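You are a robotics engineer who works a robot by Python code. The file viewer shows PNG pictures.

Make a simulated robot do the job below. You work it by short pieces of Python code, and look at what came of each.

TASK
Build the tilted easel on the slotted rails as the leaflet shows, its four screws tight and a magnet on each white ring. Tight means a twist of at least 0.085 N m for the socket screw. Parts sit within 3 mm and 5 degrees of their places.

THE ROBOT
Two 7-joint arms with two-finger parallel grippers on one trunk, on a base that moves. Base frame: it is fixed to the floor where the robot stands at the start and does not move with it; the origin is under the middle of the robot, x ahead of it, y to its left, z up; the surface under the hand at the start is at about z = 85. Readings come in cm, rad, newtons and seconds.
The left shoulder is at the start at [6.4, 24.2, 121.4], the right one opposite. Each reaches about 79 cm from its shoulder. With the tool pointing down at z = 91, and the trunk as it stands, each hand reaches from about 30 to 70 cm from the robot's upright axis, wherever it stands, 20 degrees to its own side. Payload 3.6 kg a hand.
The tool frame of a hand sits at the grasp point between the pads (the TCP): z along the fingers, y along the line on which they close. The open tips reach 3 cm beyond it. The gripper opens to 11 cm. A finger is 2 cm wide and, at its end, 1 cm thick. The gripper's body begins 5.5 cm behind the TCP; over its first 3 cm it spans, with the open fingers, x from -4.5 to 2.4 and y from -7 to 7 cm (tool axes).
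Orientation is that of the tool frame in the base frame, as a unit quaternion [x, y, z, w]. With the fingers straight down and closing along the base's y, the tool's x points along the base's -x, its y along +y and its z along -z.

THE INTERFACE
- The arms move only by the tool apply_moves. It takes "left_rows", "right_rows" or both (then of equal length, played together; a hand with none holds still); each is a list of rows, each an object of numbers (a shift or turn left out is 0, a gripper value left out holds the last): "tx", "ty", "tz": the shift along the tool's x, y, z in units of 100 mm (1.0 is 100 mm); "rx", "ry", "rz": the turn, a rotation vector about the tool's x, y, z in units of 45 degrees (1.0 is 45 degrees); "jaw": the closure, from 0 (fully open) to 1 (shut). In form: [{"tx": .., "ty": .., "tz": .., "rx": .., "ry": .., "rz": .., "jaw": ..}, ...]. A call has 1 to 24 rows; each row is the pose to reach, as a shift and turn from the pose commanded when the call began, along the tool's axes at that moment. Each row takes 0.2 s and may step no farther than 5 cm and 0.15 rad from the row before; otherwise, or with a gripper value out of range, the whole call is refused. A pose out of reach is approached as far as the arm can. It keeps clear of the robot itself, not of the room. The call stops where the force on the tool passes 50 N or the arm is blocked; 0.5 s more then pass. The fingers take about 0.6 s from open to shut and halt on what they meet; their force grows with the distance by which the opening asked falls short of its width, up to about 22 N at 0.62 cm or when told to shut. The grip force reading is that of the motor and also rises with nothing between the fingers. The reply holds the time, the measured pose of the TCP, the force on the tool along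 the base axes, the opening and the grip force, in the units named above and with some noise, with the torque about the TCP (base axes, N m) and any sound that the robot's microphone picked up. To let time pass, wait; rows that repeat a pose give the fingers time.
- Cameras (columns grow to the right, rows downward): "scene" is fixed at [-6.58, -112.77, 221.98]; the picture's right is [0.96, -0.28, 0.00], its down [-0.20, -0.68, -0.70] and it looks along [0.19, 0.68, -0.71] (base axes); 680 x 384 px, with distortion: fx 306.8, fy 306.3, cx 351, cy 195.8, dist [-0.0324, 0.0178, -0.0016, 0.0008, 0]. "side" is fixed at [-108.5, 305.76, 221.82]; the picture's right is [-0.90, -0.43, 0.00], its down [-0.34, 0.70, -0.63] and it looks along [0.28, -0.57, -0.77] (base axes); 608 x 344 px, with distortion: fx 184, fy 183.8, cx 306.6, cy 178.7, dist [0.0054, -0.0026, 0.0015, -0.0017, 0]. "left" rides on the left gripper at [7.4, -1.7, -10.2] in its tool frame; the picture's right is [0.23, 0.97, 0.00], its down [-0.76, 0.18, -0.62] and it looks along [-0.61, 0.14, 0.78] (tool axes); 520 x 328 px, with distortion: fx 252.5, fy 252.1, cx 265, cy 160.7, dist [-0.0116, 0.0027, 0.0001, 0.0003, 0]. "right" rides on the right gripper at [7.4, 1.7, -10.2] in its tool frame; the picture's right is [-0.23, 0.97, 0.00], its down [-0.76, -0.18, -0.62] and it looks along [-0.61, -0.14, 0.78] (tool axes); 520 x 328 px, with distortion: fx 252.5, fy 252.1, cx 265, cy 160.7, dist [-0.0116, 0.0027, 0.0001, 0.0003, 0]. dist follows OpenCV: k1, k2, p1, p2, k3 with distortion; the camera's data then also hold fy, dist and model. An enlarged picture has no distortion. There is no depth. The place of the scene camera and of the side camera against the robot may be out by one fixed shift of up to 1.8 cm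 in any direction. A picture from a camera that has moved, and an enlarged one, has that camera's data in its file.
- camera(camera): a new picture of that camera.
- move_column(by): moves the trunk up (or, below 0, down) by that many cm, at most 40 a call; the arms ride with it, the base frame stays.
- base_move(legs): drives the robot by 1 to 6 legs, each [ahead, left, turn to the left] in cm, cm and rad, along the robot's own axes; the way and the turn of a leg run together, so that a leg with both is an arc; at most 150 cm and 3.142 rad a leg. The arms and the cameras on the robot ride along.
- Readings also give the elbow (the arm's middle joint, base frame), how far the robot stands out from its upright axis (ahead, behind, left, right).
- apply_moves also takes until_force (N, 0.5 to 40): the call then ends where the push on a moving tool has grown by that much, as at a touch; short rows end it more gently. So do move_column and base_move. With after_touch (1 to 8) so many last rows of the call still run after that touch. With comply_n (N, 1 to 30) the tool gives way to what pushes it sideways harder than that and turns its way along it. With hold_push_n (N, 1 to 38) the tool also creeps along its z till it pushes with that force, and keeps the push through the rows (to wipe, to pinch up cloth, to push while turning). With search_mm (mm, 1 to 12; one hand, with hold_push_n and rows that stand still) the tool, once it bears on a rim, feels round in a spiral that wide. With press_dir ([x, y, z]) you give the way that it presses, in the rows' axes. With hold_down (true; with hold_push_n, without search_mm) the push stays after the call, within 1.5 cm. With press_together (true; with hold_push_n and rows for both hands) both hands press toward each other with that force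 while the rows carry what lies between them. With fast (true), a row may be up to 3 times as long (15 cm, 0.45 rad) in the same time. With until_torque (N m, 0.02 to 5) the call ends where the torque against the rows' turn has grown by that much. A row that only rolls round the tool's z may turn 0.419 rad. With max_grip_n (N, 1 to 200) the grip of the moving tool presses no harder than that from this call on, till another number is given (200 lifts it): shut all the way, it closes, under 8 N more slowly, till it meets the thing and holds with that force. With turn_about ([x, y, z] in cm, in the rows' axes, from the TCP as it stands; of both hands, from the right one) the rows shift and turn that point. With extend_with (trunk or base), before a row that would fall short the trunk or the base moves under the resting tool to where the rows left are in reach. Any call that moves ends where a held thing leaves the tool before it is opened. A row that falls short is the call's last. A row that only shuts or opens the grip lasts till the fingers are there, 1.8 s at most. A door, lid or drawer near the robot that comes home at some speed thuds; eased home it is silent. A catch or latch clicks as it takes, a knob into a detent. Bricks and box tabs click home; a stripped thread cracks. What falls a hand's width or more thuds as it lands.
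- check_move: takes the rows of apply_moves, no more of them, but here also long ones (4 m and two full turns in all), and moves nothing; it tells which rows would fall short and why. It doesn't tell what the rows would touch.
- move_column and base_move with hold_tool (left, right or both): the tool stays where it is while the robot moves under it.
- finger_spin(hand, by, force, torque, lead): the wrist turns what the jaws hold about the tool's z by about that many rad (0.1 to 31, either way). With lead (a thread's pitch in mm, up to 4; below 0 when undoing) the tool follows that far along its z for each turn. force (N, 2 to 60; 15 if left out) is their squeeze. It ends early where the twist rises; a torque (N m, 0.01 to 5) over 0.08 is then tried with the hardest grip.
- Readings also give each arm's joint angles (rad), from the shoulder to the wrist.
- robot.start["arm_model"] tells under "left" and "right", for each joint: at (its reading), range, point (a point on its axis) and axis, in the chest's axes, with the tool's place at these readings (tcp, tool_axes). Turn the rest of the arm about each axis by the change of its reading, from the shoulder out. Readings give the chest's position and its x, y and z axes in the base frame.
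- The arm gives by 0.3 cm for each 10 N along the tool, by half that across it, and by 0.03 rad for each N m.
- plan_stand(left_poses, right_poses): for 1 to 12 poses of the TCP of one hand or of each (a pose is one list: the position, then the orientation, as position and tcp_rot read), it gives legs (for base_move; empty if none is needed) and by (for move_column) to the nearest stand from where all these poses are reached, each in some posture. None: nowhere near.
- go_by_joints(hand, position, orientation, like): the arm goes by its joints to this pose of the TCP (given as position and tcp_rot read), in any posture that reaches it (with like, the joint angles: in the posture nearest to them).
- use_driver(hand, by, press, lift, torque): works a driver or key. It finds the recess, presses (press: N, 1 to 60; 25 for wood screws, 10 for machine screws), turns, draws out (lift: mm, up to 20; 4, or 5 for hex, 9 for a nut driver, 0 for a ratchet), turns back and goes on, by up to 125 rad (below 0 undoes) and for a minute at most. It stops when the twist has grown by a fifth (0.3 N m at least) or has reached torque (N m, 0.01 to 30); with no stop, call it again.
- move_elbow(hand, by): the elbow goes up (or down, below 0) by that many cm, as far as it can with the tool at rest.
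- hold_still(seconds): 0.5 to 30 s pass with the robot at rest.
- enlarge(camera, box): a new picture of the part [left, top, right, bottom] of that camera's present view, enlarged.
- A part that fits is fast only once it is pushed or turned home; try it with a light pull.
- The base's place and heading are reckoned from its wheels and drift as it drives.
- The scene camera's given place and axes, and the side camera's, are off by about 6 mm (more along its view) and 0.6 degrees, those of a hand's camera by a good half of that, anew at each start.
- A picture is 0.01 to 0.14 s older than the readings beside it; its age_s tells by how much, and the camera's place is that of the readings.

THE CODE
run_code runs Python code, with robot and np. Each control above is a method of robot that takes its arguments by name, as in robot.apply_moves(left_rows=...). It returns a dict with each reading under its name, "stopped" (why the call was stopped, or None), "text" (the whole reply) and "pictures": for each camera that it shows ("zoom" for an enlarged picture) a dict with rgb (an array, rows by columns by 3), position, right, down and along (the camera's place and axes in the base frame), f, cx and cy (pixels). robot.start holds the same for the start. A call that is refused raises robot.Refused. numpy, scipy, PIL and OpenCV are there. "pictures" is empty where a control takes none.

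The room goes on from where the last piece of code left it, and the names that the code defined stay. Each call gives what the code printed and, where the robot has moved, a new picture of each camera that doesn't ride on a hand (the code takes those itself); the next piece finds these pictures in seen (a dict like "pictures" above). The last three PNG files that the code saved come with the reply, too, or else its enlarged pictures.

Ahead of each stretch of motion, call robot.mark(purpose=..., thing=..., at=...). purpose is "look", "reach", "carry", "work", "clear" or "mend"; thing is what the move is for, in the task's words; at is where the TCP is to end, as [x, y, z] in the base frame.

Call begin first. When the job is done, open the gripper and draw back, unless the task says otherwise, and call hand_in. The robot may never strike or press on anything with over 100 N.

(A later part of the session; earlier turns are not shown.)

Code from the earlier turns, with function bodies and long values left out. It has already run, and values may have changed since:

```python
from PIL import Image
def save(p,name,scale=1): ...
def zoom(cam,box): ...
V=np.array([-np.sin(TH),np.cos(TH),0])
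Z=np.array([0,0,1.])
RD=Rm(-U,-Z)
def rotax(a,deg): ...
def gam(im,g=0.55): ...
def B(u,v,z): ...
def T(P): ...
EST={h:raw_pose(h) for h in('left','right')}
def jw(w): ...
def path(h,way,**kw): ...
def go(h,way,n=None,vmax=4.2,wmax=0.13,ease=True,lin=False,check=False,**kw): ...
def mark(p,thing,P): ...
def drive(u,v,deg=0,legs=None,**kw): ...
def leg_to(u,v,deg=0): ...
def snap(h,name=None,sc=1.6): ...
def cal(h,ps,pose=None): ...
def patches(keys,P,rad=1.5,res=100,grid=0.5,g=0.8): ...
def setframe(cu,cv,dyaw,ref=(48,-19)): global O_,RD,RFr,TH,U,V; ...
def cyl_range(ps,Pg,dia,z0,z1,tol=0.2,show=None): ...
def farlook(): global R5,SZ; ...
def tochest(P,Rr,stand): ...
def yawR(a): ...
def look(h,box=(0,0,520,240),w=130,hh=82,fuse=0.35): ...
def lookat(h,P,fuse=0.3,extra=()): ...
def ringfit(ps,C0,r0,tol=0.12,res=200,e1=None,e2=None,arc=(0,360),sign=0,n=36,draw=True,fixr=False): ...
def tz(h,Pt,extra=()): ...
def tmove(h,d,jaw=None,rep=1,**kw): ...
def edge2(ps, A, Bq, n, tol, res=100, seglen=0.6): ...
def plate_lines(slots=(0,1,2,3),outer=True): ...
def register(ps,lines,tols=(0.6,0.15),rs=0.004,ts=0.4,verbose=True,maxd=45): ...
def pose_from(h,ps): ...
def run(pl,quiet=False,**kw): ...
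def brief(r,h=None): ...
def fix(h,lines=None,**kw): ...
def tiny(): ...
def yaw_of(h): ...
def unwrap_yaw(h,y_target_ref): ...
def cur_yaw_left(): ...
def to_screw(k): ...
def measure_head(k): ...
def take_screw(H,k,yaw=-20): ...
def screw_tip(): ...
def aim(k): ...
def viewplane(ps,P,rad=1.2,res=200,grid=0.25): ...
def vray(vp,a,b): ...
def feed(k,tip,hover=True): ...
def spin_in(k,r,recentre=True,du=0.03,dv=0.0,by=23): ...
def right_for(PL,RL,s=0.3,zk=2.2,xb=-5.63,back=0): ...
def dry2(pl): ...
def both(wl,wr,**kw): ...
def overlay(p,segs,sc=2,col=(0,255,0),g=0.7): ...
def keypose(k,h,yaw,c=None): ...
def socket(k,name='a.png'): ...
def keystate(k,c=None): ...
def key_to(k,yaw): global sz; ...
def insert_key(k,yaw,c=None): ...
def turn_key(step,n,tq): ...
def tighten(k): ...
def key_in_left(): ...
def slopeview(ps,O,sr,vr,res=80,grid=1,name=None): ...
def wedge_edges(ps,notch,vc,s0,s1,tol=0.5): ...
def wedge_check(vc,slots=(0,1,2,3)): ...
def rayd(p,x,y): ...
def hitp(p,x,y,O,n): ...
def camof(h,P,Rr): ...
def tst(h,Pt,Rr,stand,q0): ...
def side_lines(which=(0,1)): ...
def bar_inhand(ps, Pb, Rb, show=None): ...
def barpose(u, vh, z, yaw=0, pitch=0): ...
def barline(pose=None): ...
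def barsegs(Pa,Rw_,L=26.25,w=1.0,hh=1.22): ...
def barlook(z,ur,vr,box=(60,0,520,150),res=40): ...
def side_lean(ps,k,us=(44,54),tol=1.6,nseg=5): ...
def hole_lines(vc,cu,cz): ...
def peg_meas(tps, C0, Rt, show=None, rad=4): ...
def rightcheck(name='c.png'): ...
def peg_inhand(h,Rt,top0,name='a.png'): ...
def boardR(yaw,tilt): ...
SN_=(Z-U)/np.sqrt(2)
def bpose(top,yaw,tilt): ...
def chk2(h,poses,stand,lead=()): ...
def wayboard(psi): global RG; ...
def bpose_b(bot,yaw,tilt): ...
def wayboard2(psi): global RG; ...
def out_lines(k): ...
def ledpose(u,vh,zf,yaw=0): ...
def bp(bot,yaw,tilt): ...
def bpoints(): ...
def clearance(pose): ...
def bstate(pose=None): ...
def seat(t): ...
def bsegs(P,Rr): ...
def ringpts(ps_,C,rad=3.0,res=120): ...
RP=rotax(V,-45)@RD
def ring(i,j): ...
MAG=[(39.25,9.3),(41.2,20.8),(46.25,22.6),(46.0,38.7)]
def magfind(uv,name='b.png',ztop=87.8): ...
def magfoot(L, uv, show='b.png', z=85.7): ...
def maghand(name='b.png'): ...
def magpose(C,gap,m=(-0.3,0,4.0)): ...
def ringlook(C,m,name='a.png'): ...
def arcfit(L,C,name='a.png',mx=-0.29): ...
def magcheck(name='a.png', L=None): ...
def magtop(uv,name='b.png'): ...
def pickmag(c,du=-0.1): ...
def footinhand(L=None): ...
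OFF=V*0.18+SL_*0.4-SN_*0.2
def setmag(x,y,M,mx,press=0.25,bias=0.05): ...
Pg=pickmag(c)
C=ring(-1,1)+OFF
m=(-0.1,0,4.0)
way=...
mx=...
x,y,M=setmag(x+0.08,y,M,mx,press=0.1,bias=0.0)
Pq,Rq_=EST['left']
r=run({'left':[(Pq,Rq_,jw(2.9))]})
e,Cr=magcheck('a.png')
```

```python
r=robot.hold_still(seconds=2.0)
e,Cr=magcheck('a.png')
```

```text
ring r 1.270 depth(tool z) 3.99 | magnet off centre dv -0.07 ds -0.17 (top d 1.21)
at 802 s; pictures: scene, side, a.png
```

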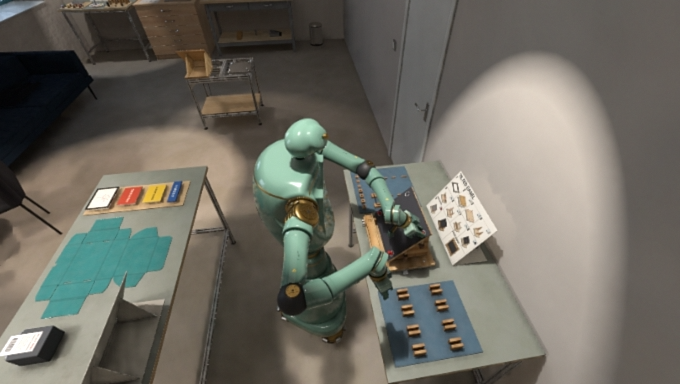

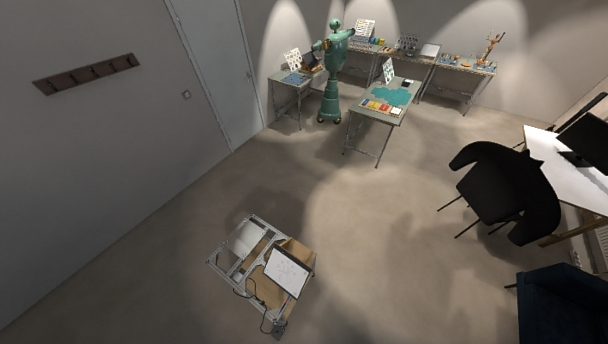

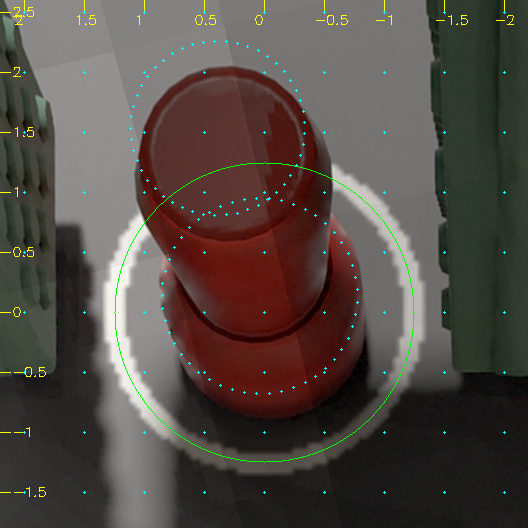

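```python
Pq,Rq_=EST['left']
u,v=MAG[3][0]+0.2,MAG[3][1]+0.2
way=[(Pq+SN_*3.0,RP,jw(2.9)),(B(48.6,-14,116),rotax(V,-42)@RD),(B(47.3,6,113.5),rotax(V,-28)@RD),(B(46.4,27,103.5),rotax(V,-9)@RD),(B(u-0.1,v,95.5),RD),(B(u-0.1,v,91.9),RD,jw(2.5))]
print(len(path('left',way,vmax=4.3)))
mark('reach','fourth magnet',B(u,v,89.4))
r=go('left',way,vmax=4.3,check=True)
if r is not None:
    print(r['stopped'])
    c=magtop((u,v))
```

```text
21
t=806.7 stopped=None
  left T[46.11 38.72 91.93] z[-0.002  0.002 -1.   ] x[-1.     0.005  0.002] F[-0.8 -0.7 -0.6] M[ 0.04  0.   -0.04] w=2.59 g=0.0 q=[ 0.73  1.04 -1.03  0.96  1.75 -1.35  0.3 ]
None
magnet [45.63 39.04 87.8 ] tcp [46.12 38.79 91.92]
at 807 s; pictures: scene, side, b.png
```

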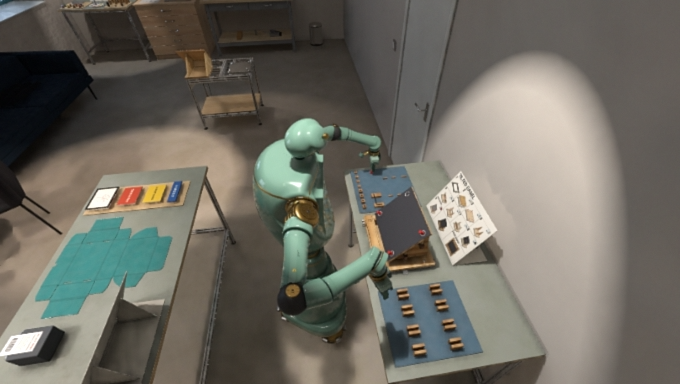

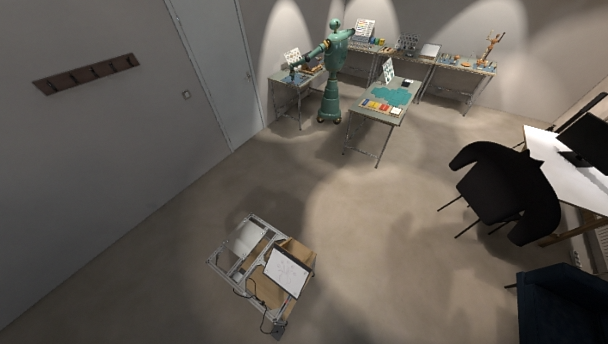

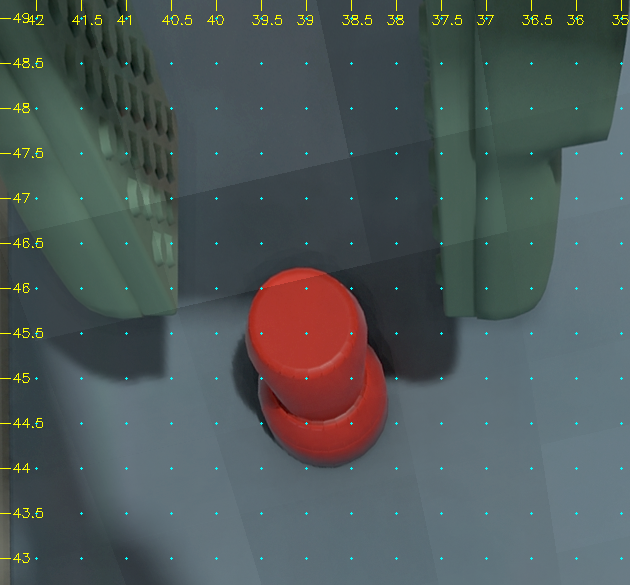

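```python
Pg=pickmag(c)
print(Pg is not None)
```

```text
top in hand [-0.04  0.01  1.6 ] 1.23
t=809.1 stopped=None
  left T[45.53 39.09 89.36] z[-0.004  0.002 -1.   ] x[-1.    -0.005  0.004] F[-0.1  0.5  0.2] M[-0.01  0.01  0.01] w=1.25 g=21.2 q=[ 0.7   0.99 -1.03  0.87  1.73 -1.29  0.24]
  left_mean force: [0.04, 0.14, 0.07]
True
at 809 s; pictures: scene, side, c.png
```

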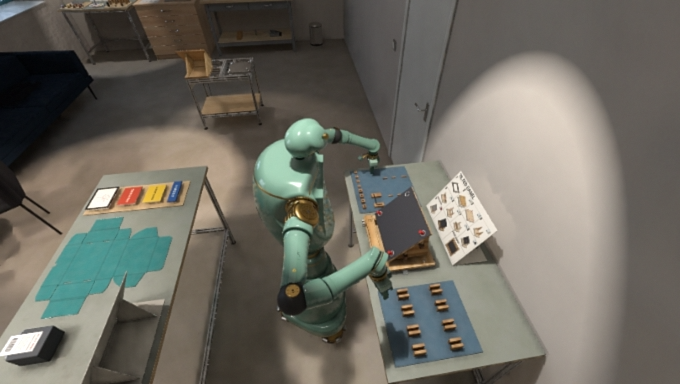

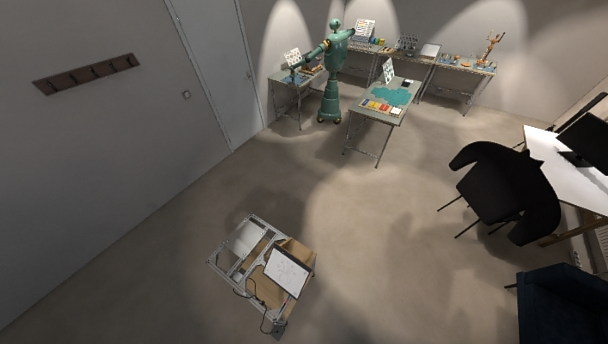

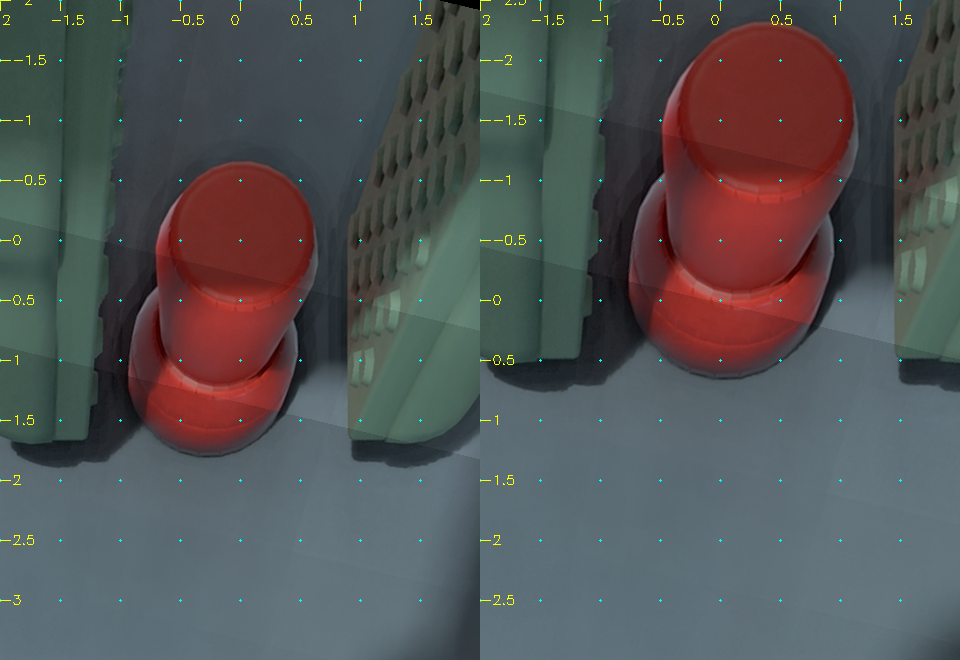

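```python
C=ring(1,1)+OFF+V*0.05;m=(-0.05,0,4.0)
way=[(Pg[0]+Z*4,RD),(B(46.2,30,103.5),rotax(V,-12)@RD),(B(47.6,14,112.5),rotax(V,-32)@RD),magpose(C+V*4,3.0,m),magpose(C,1.0,m)]
mark('carry','fourth magnet',magpose(C,0,m)[0])
r=go('left',way,vmax=3.6,check=True)
if r is not None:
    L=look('left',(190,30,350,180),87,55,fuse=0.3);mx=footinhand(L);x,y,M=arcfit(L,C,mx=mx)
    snap('left','b.png')
```

```text
t=813.2 stopped=None
  left T[ 51.73  -5.6  113.  ] z[ 0.705  0.004 -0.709] x[-0.709 -0.003 -0.705] F[-0.8 -0.2  0. ] M[-0.01 -0.02  0.04] w=1.24 g=22.0 q=[ 0.98  0.56 -1.17  2.02  0.99 -1.98  1.92]
foot rim x 0.61 -> centre -0.09
ring dv,ds 0.18 -0.08 (score 1.20) | foot dv,ds,gap [0.2  0.3  0.95]
at 813 s; pictures: scene, side, a.png, b.png
```

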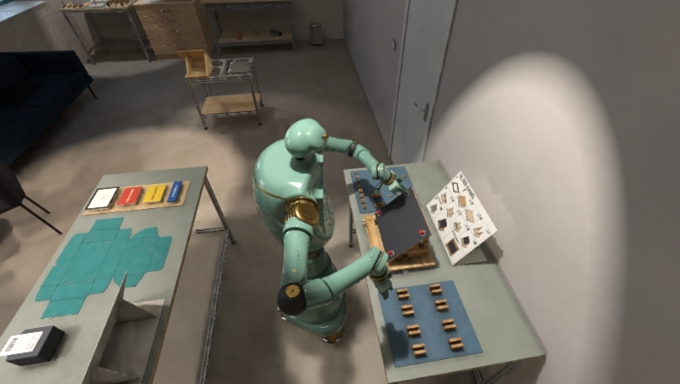

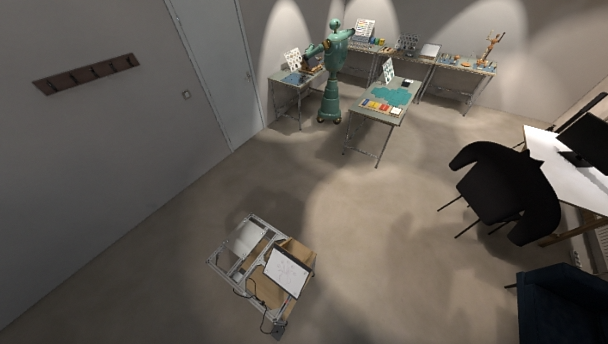

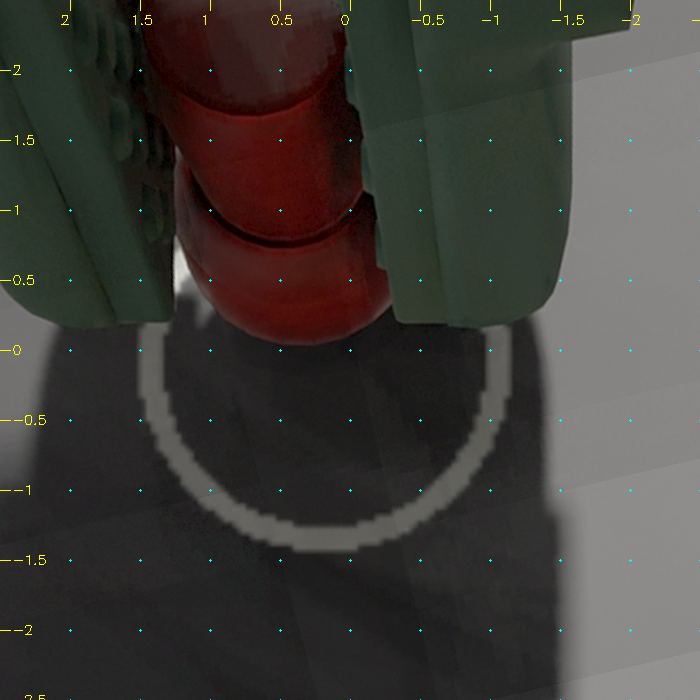

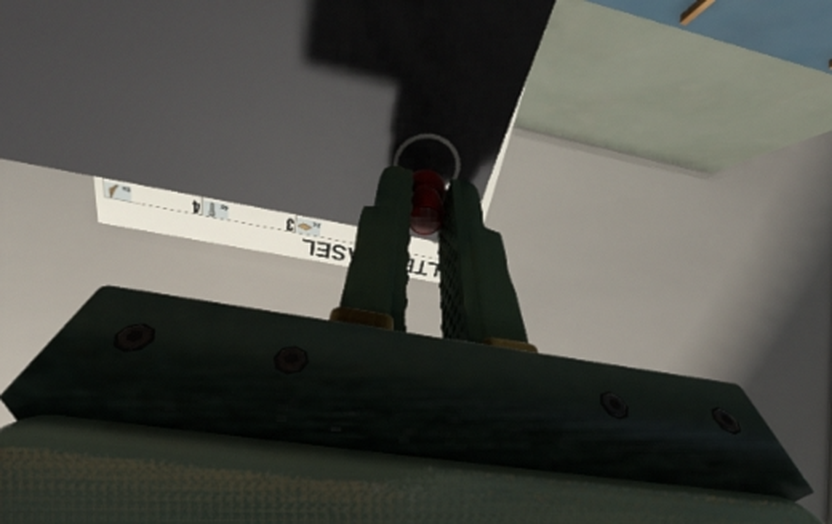

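```python
x,y,M=setmag(x+0.08,y,M,mx,press=0.1,bias=0.06)
```

```text
t=814.7 stopped=None
  left T[ 51.95  -5.65 112.18] z[ 0.705  0.002 -0.709] x[-0.709 -0.004 -0.705] F[-2.3 -1.4  3.1] M[-0.03  0.04  0.01] w=1.24 g=21.9 q=[ 0.97  0.55 -1.18  1.99  0.95 -1.93  1.89]
normal force 3.8
foot rim x 0.61 -> centre -0.09
ring dv,ds 0.02 -0.05 (score 1.20) | foot dv,ds,gap [0. 0. 0.]
at 815 s; pictures: scene, side, a.png
```

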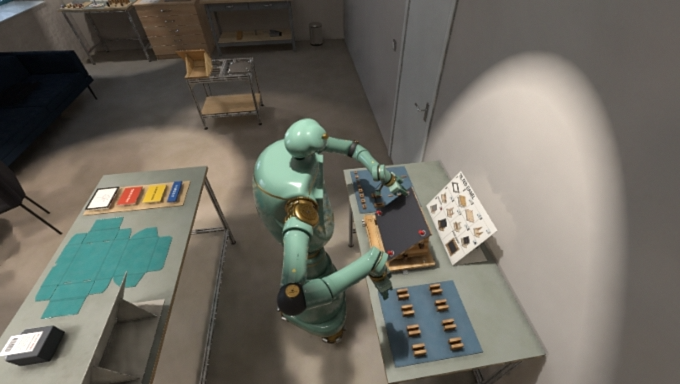

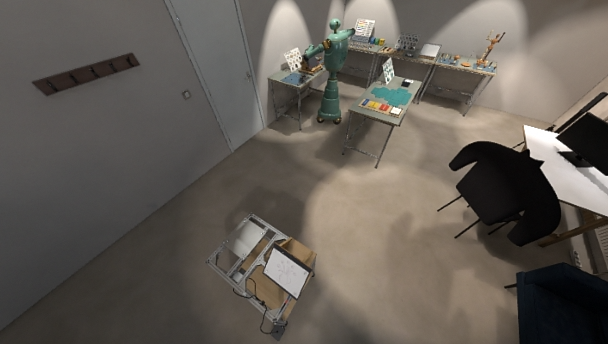

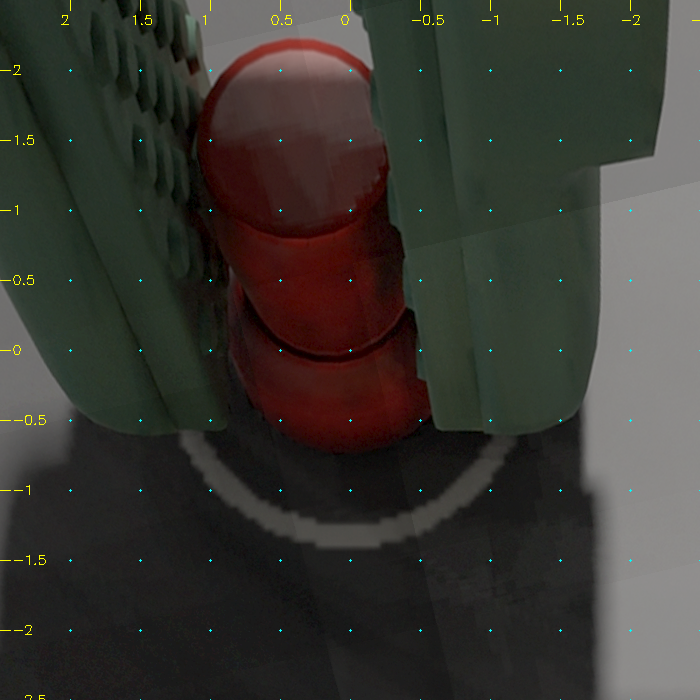

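```python
Pq,Rq_=EST['left']
mark('clear','fourth magnet',Pq+SN_*2.8)
r=run({'left':[(Pq,Rq_,jw(2.9))]})
e,Cr=magcheck('a.png')
print(T(Cr)-T(ring(1,1)))
save(zoom('scene',[360,185,445,280]),'b.png')
```

```text
t=815.2 stopped=None
  left T[ 52.07  -5.58 112.01] z[ 0.705  0.002 -0.709] x[-0.709 -0.004 -0.705] F[-0.4  0.9  0.4] M[-0.    0.01  0.  ] w=2.91 g=0.0 q=[ 0.97  0.56 -1.18  1.99  0.94 -1.92  1.89]
  left_mean force: [-1.13, 0.06, 1.15]
ring r 1.285 depth(tool z) 3.91 | magnet off centre dv -0.01 ds -0.06 (top d 1.21)
[0.39573565 0.41421645 0.12717804]
at 815 s; pictures: scene, side, a.png, b.png
```

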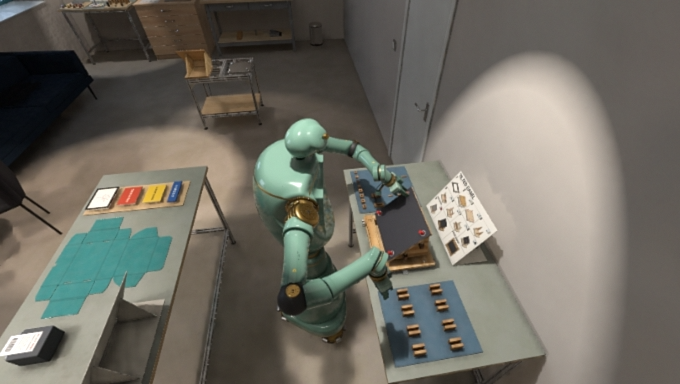

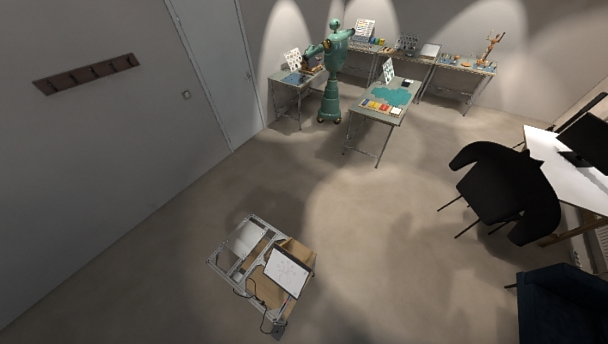

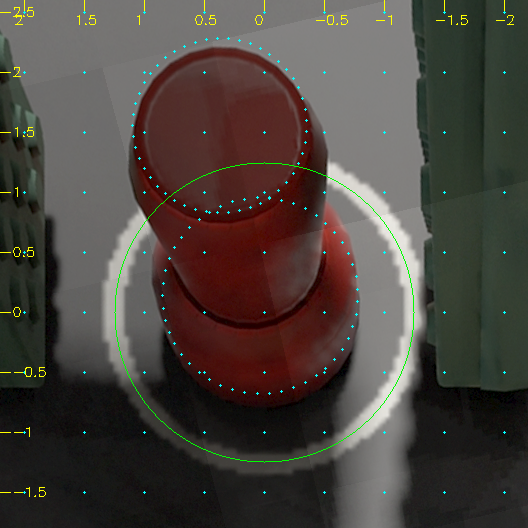

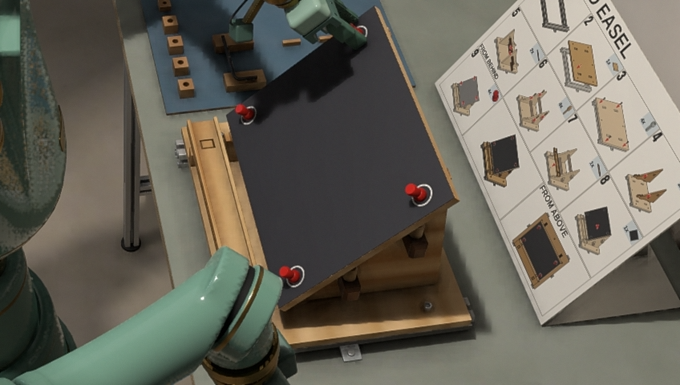

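```python
Pq,Rq_=EST['left']
Pend=B(38,-1,121)
way=[(Pq+SN_*3.2,RP,jw(2.9)),(B(44,-3.5,118.5),rotax(V,-30)@RD,jw(7)),(Pend,rotax(V,-12)@RD,0.0)]
mark('clear','easel',Pend)
r=go('left',way,vmax=3.0,check=True)
snap('left','a.png',2)
save(zoom('scene',[355,160,455,285]),'b.png',1.5)
snap('right','c.png',2)
```

```text
t=817.4 stopped=None
  left T[ 38.21  -1.2  120.82] z[ 0.209 -0.    -0.978] x[-0.978  0.004 -0.209] F[ 0.1 -0.1  0.9] M[0. 0. 0.] w=11.00 g=0.0 q=[ 1.34  0.74 -1.16  2.29  2.24 -2.38  2.41]
at 817 s; pictures: scene, side, a.png, b.png, c.png
```

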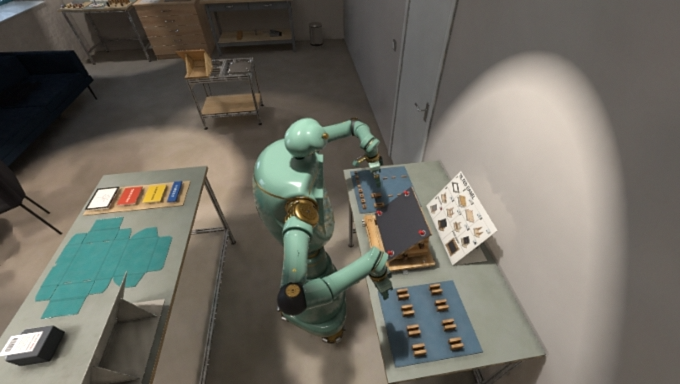

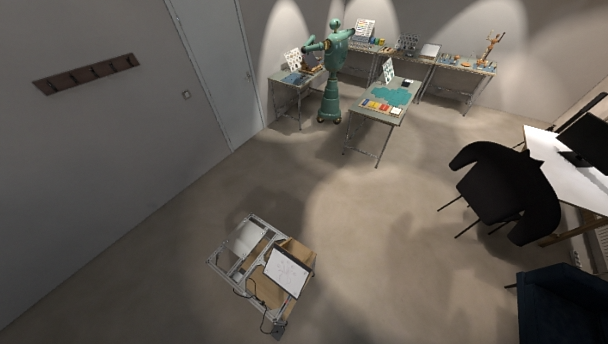

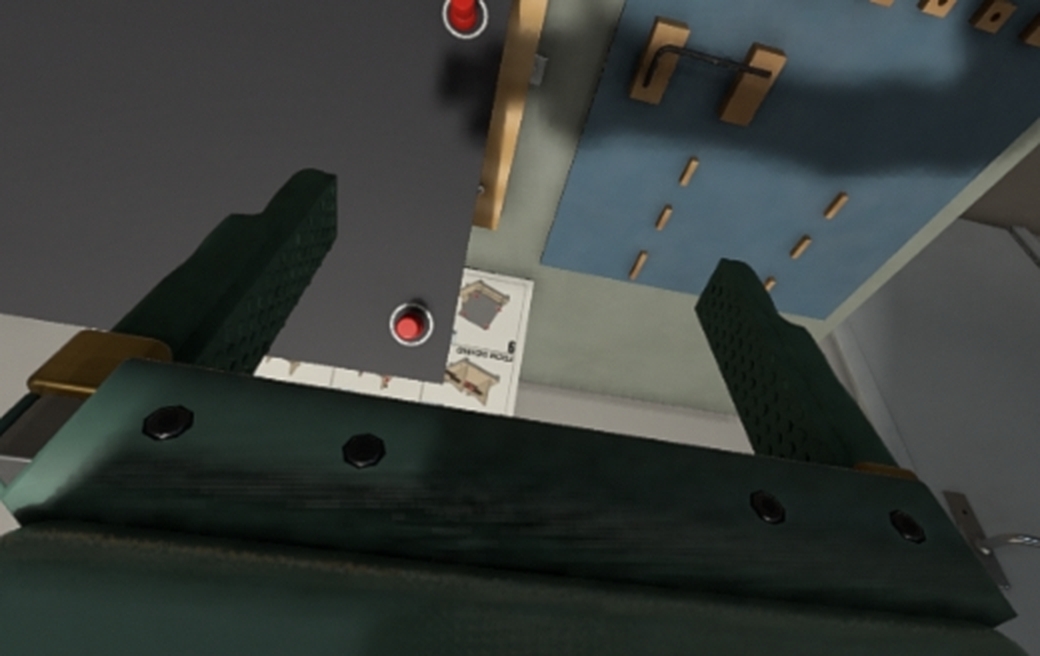

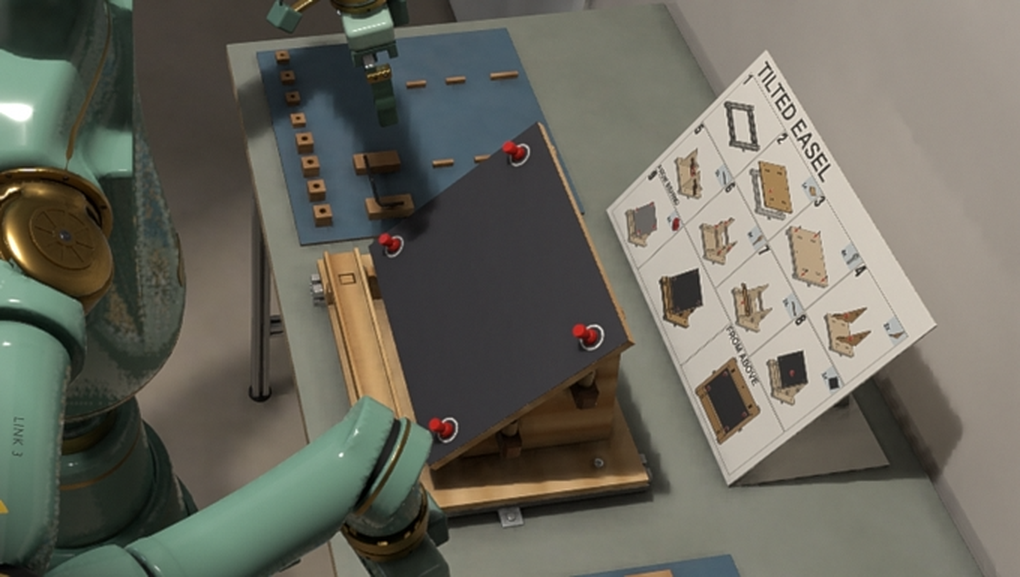

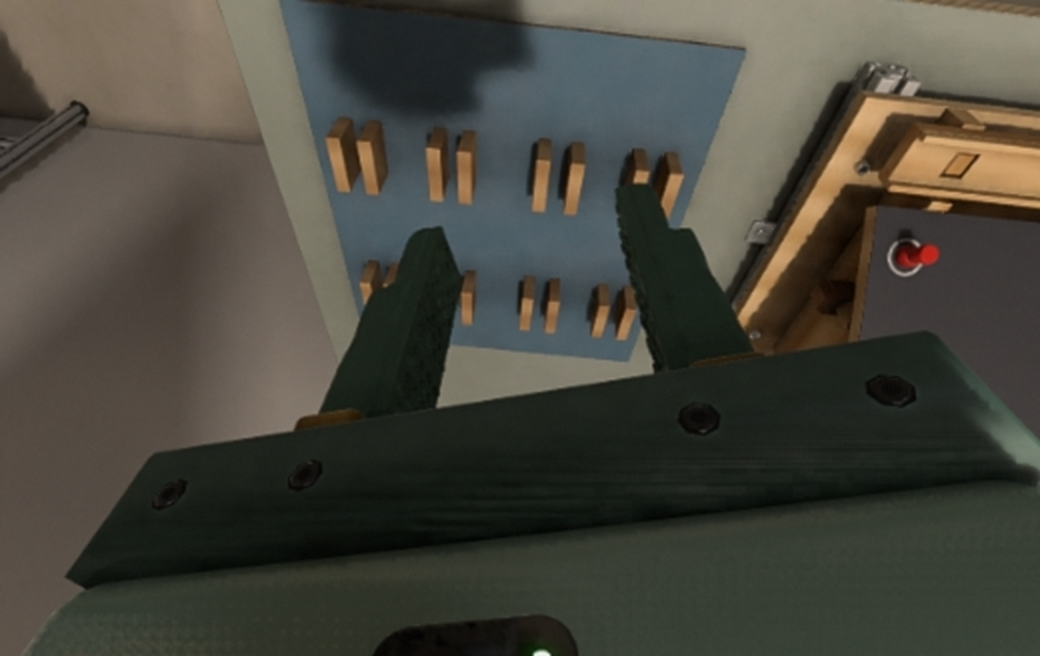

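```python
ims=[zoom('left',[205,0,260,40]),zoom('left',[178,142,233,182]),zoom('right',[428,108,483,148]),zoom('scene',[404,224,424,240])]
W=Image.new('RGB',(1100,800))
for k,p in enumerate(ims):
    W.paste(Image.fromarray(gam(p['rgb'],.75)).resize((550,400),Image.LANCZOS),((k%2)*550,(k//2)*400))
W.save('a.png')
p=zoom('scene',[420,168,502,268]);save(p,'b.png',2)
p=zoom('right',[360,20,520,190]);Image.fromarray(gam(p['rgb'],.7)).resize((p['rgb'].shape[1]*2,p['rgb'].shape[0]*2),Image.LANCZOS).save('c.png')
```

```text
at 817 s; pictures: a.png, b.png, c.png
```

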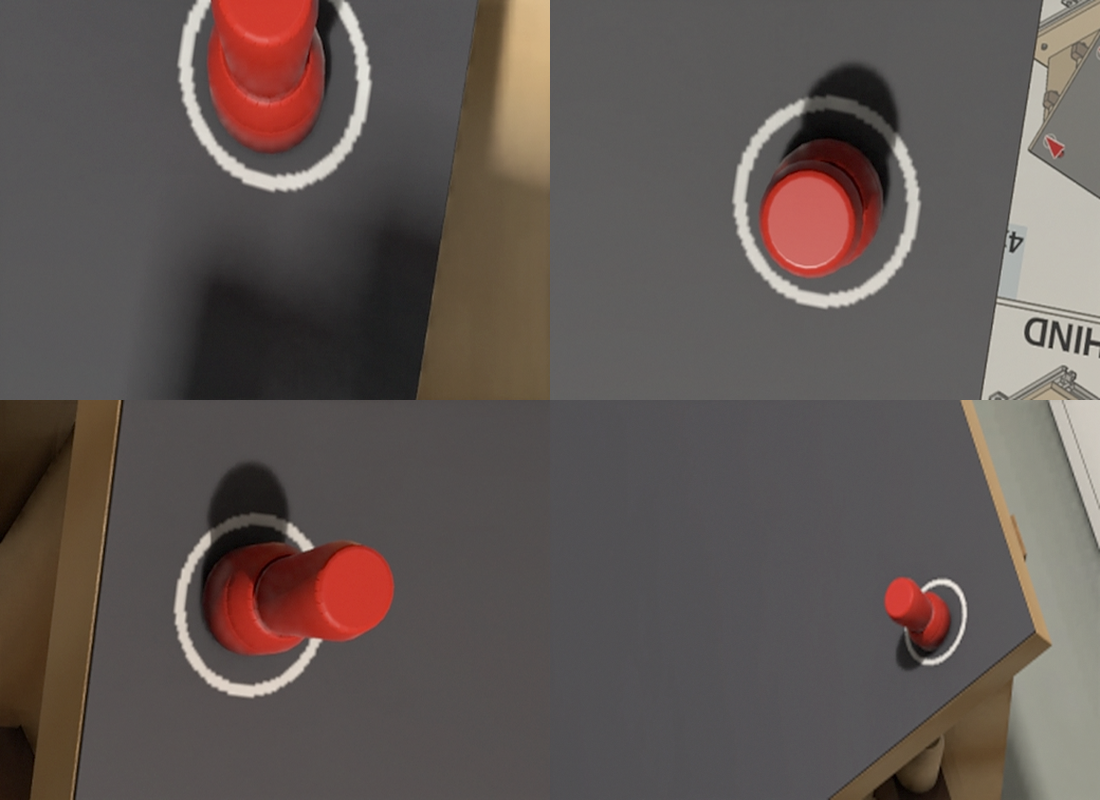

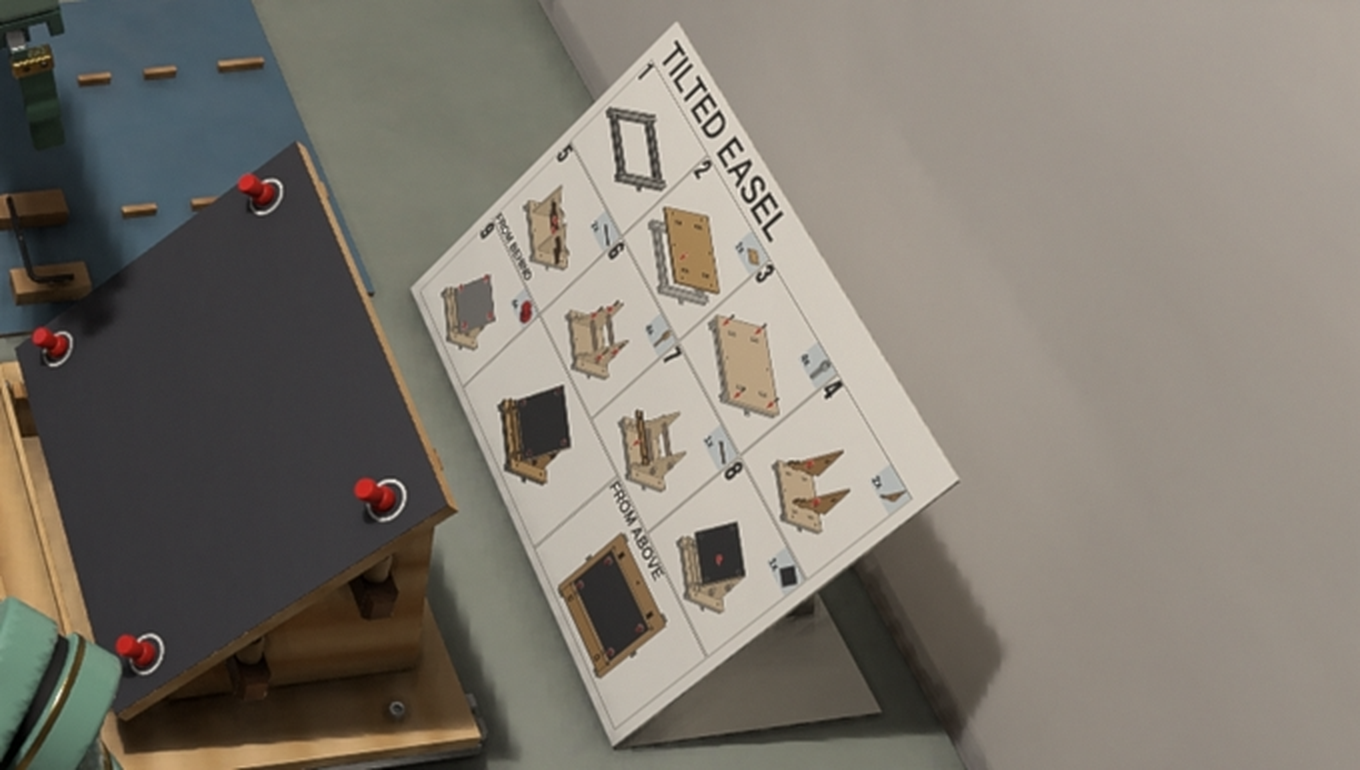

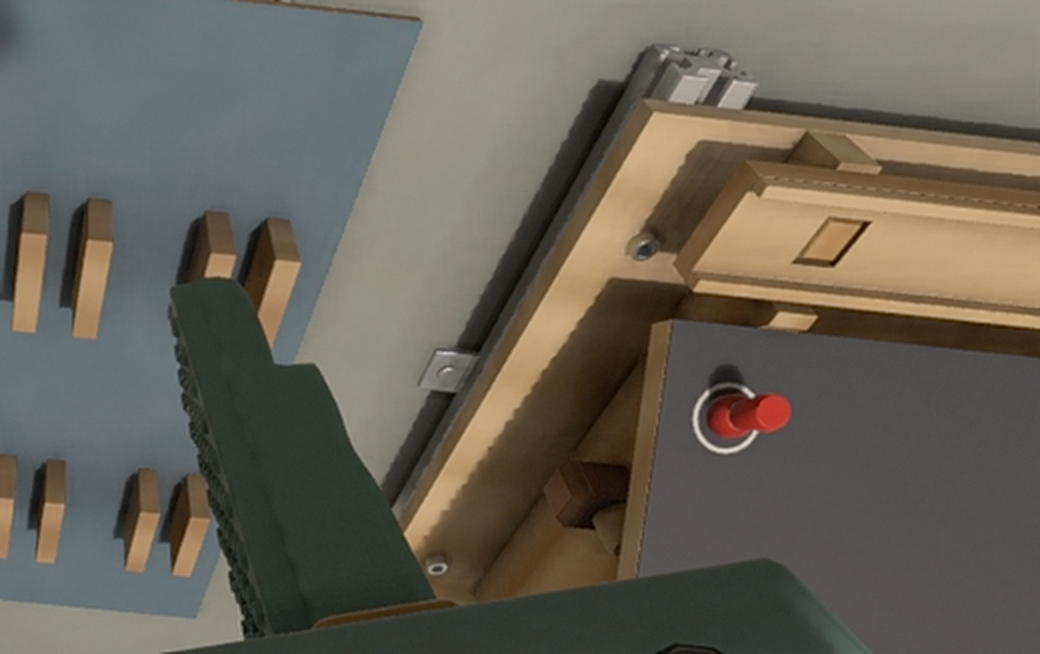

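Request:
hand_in()

```text
Handed in.
```

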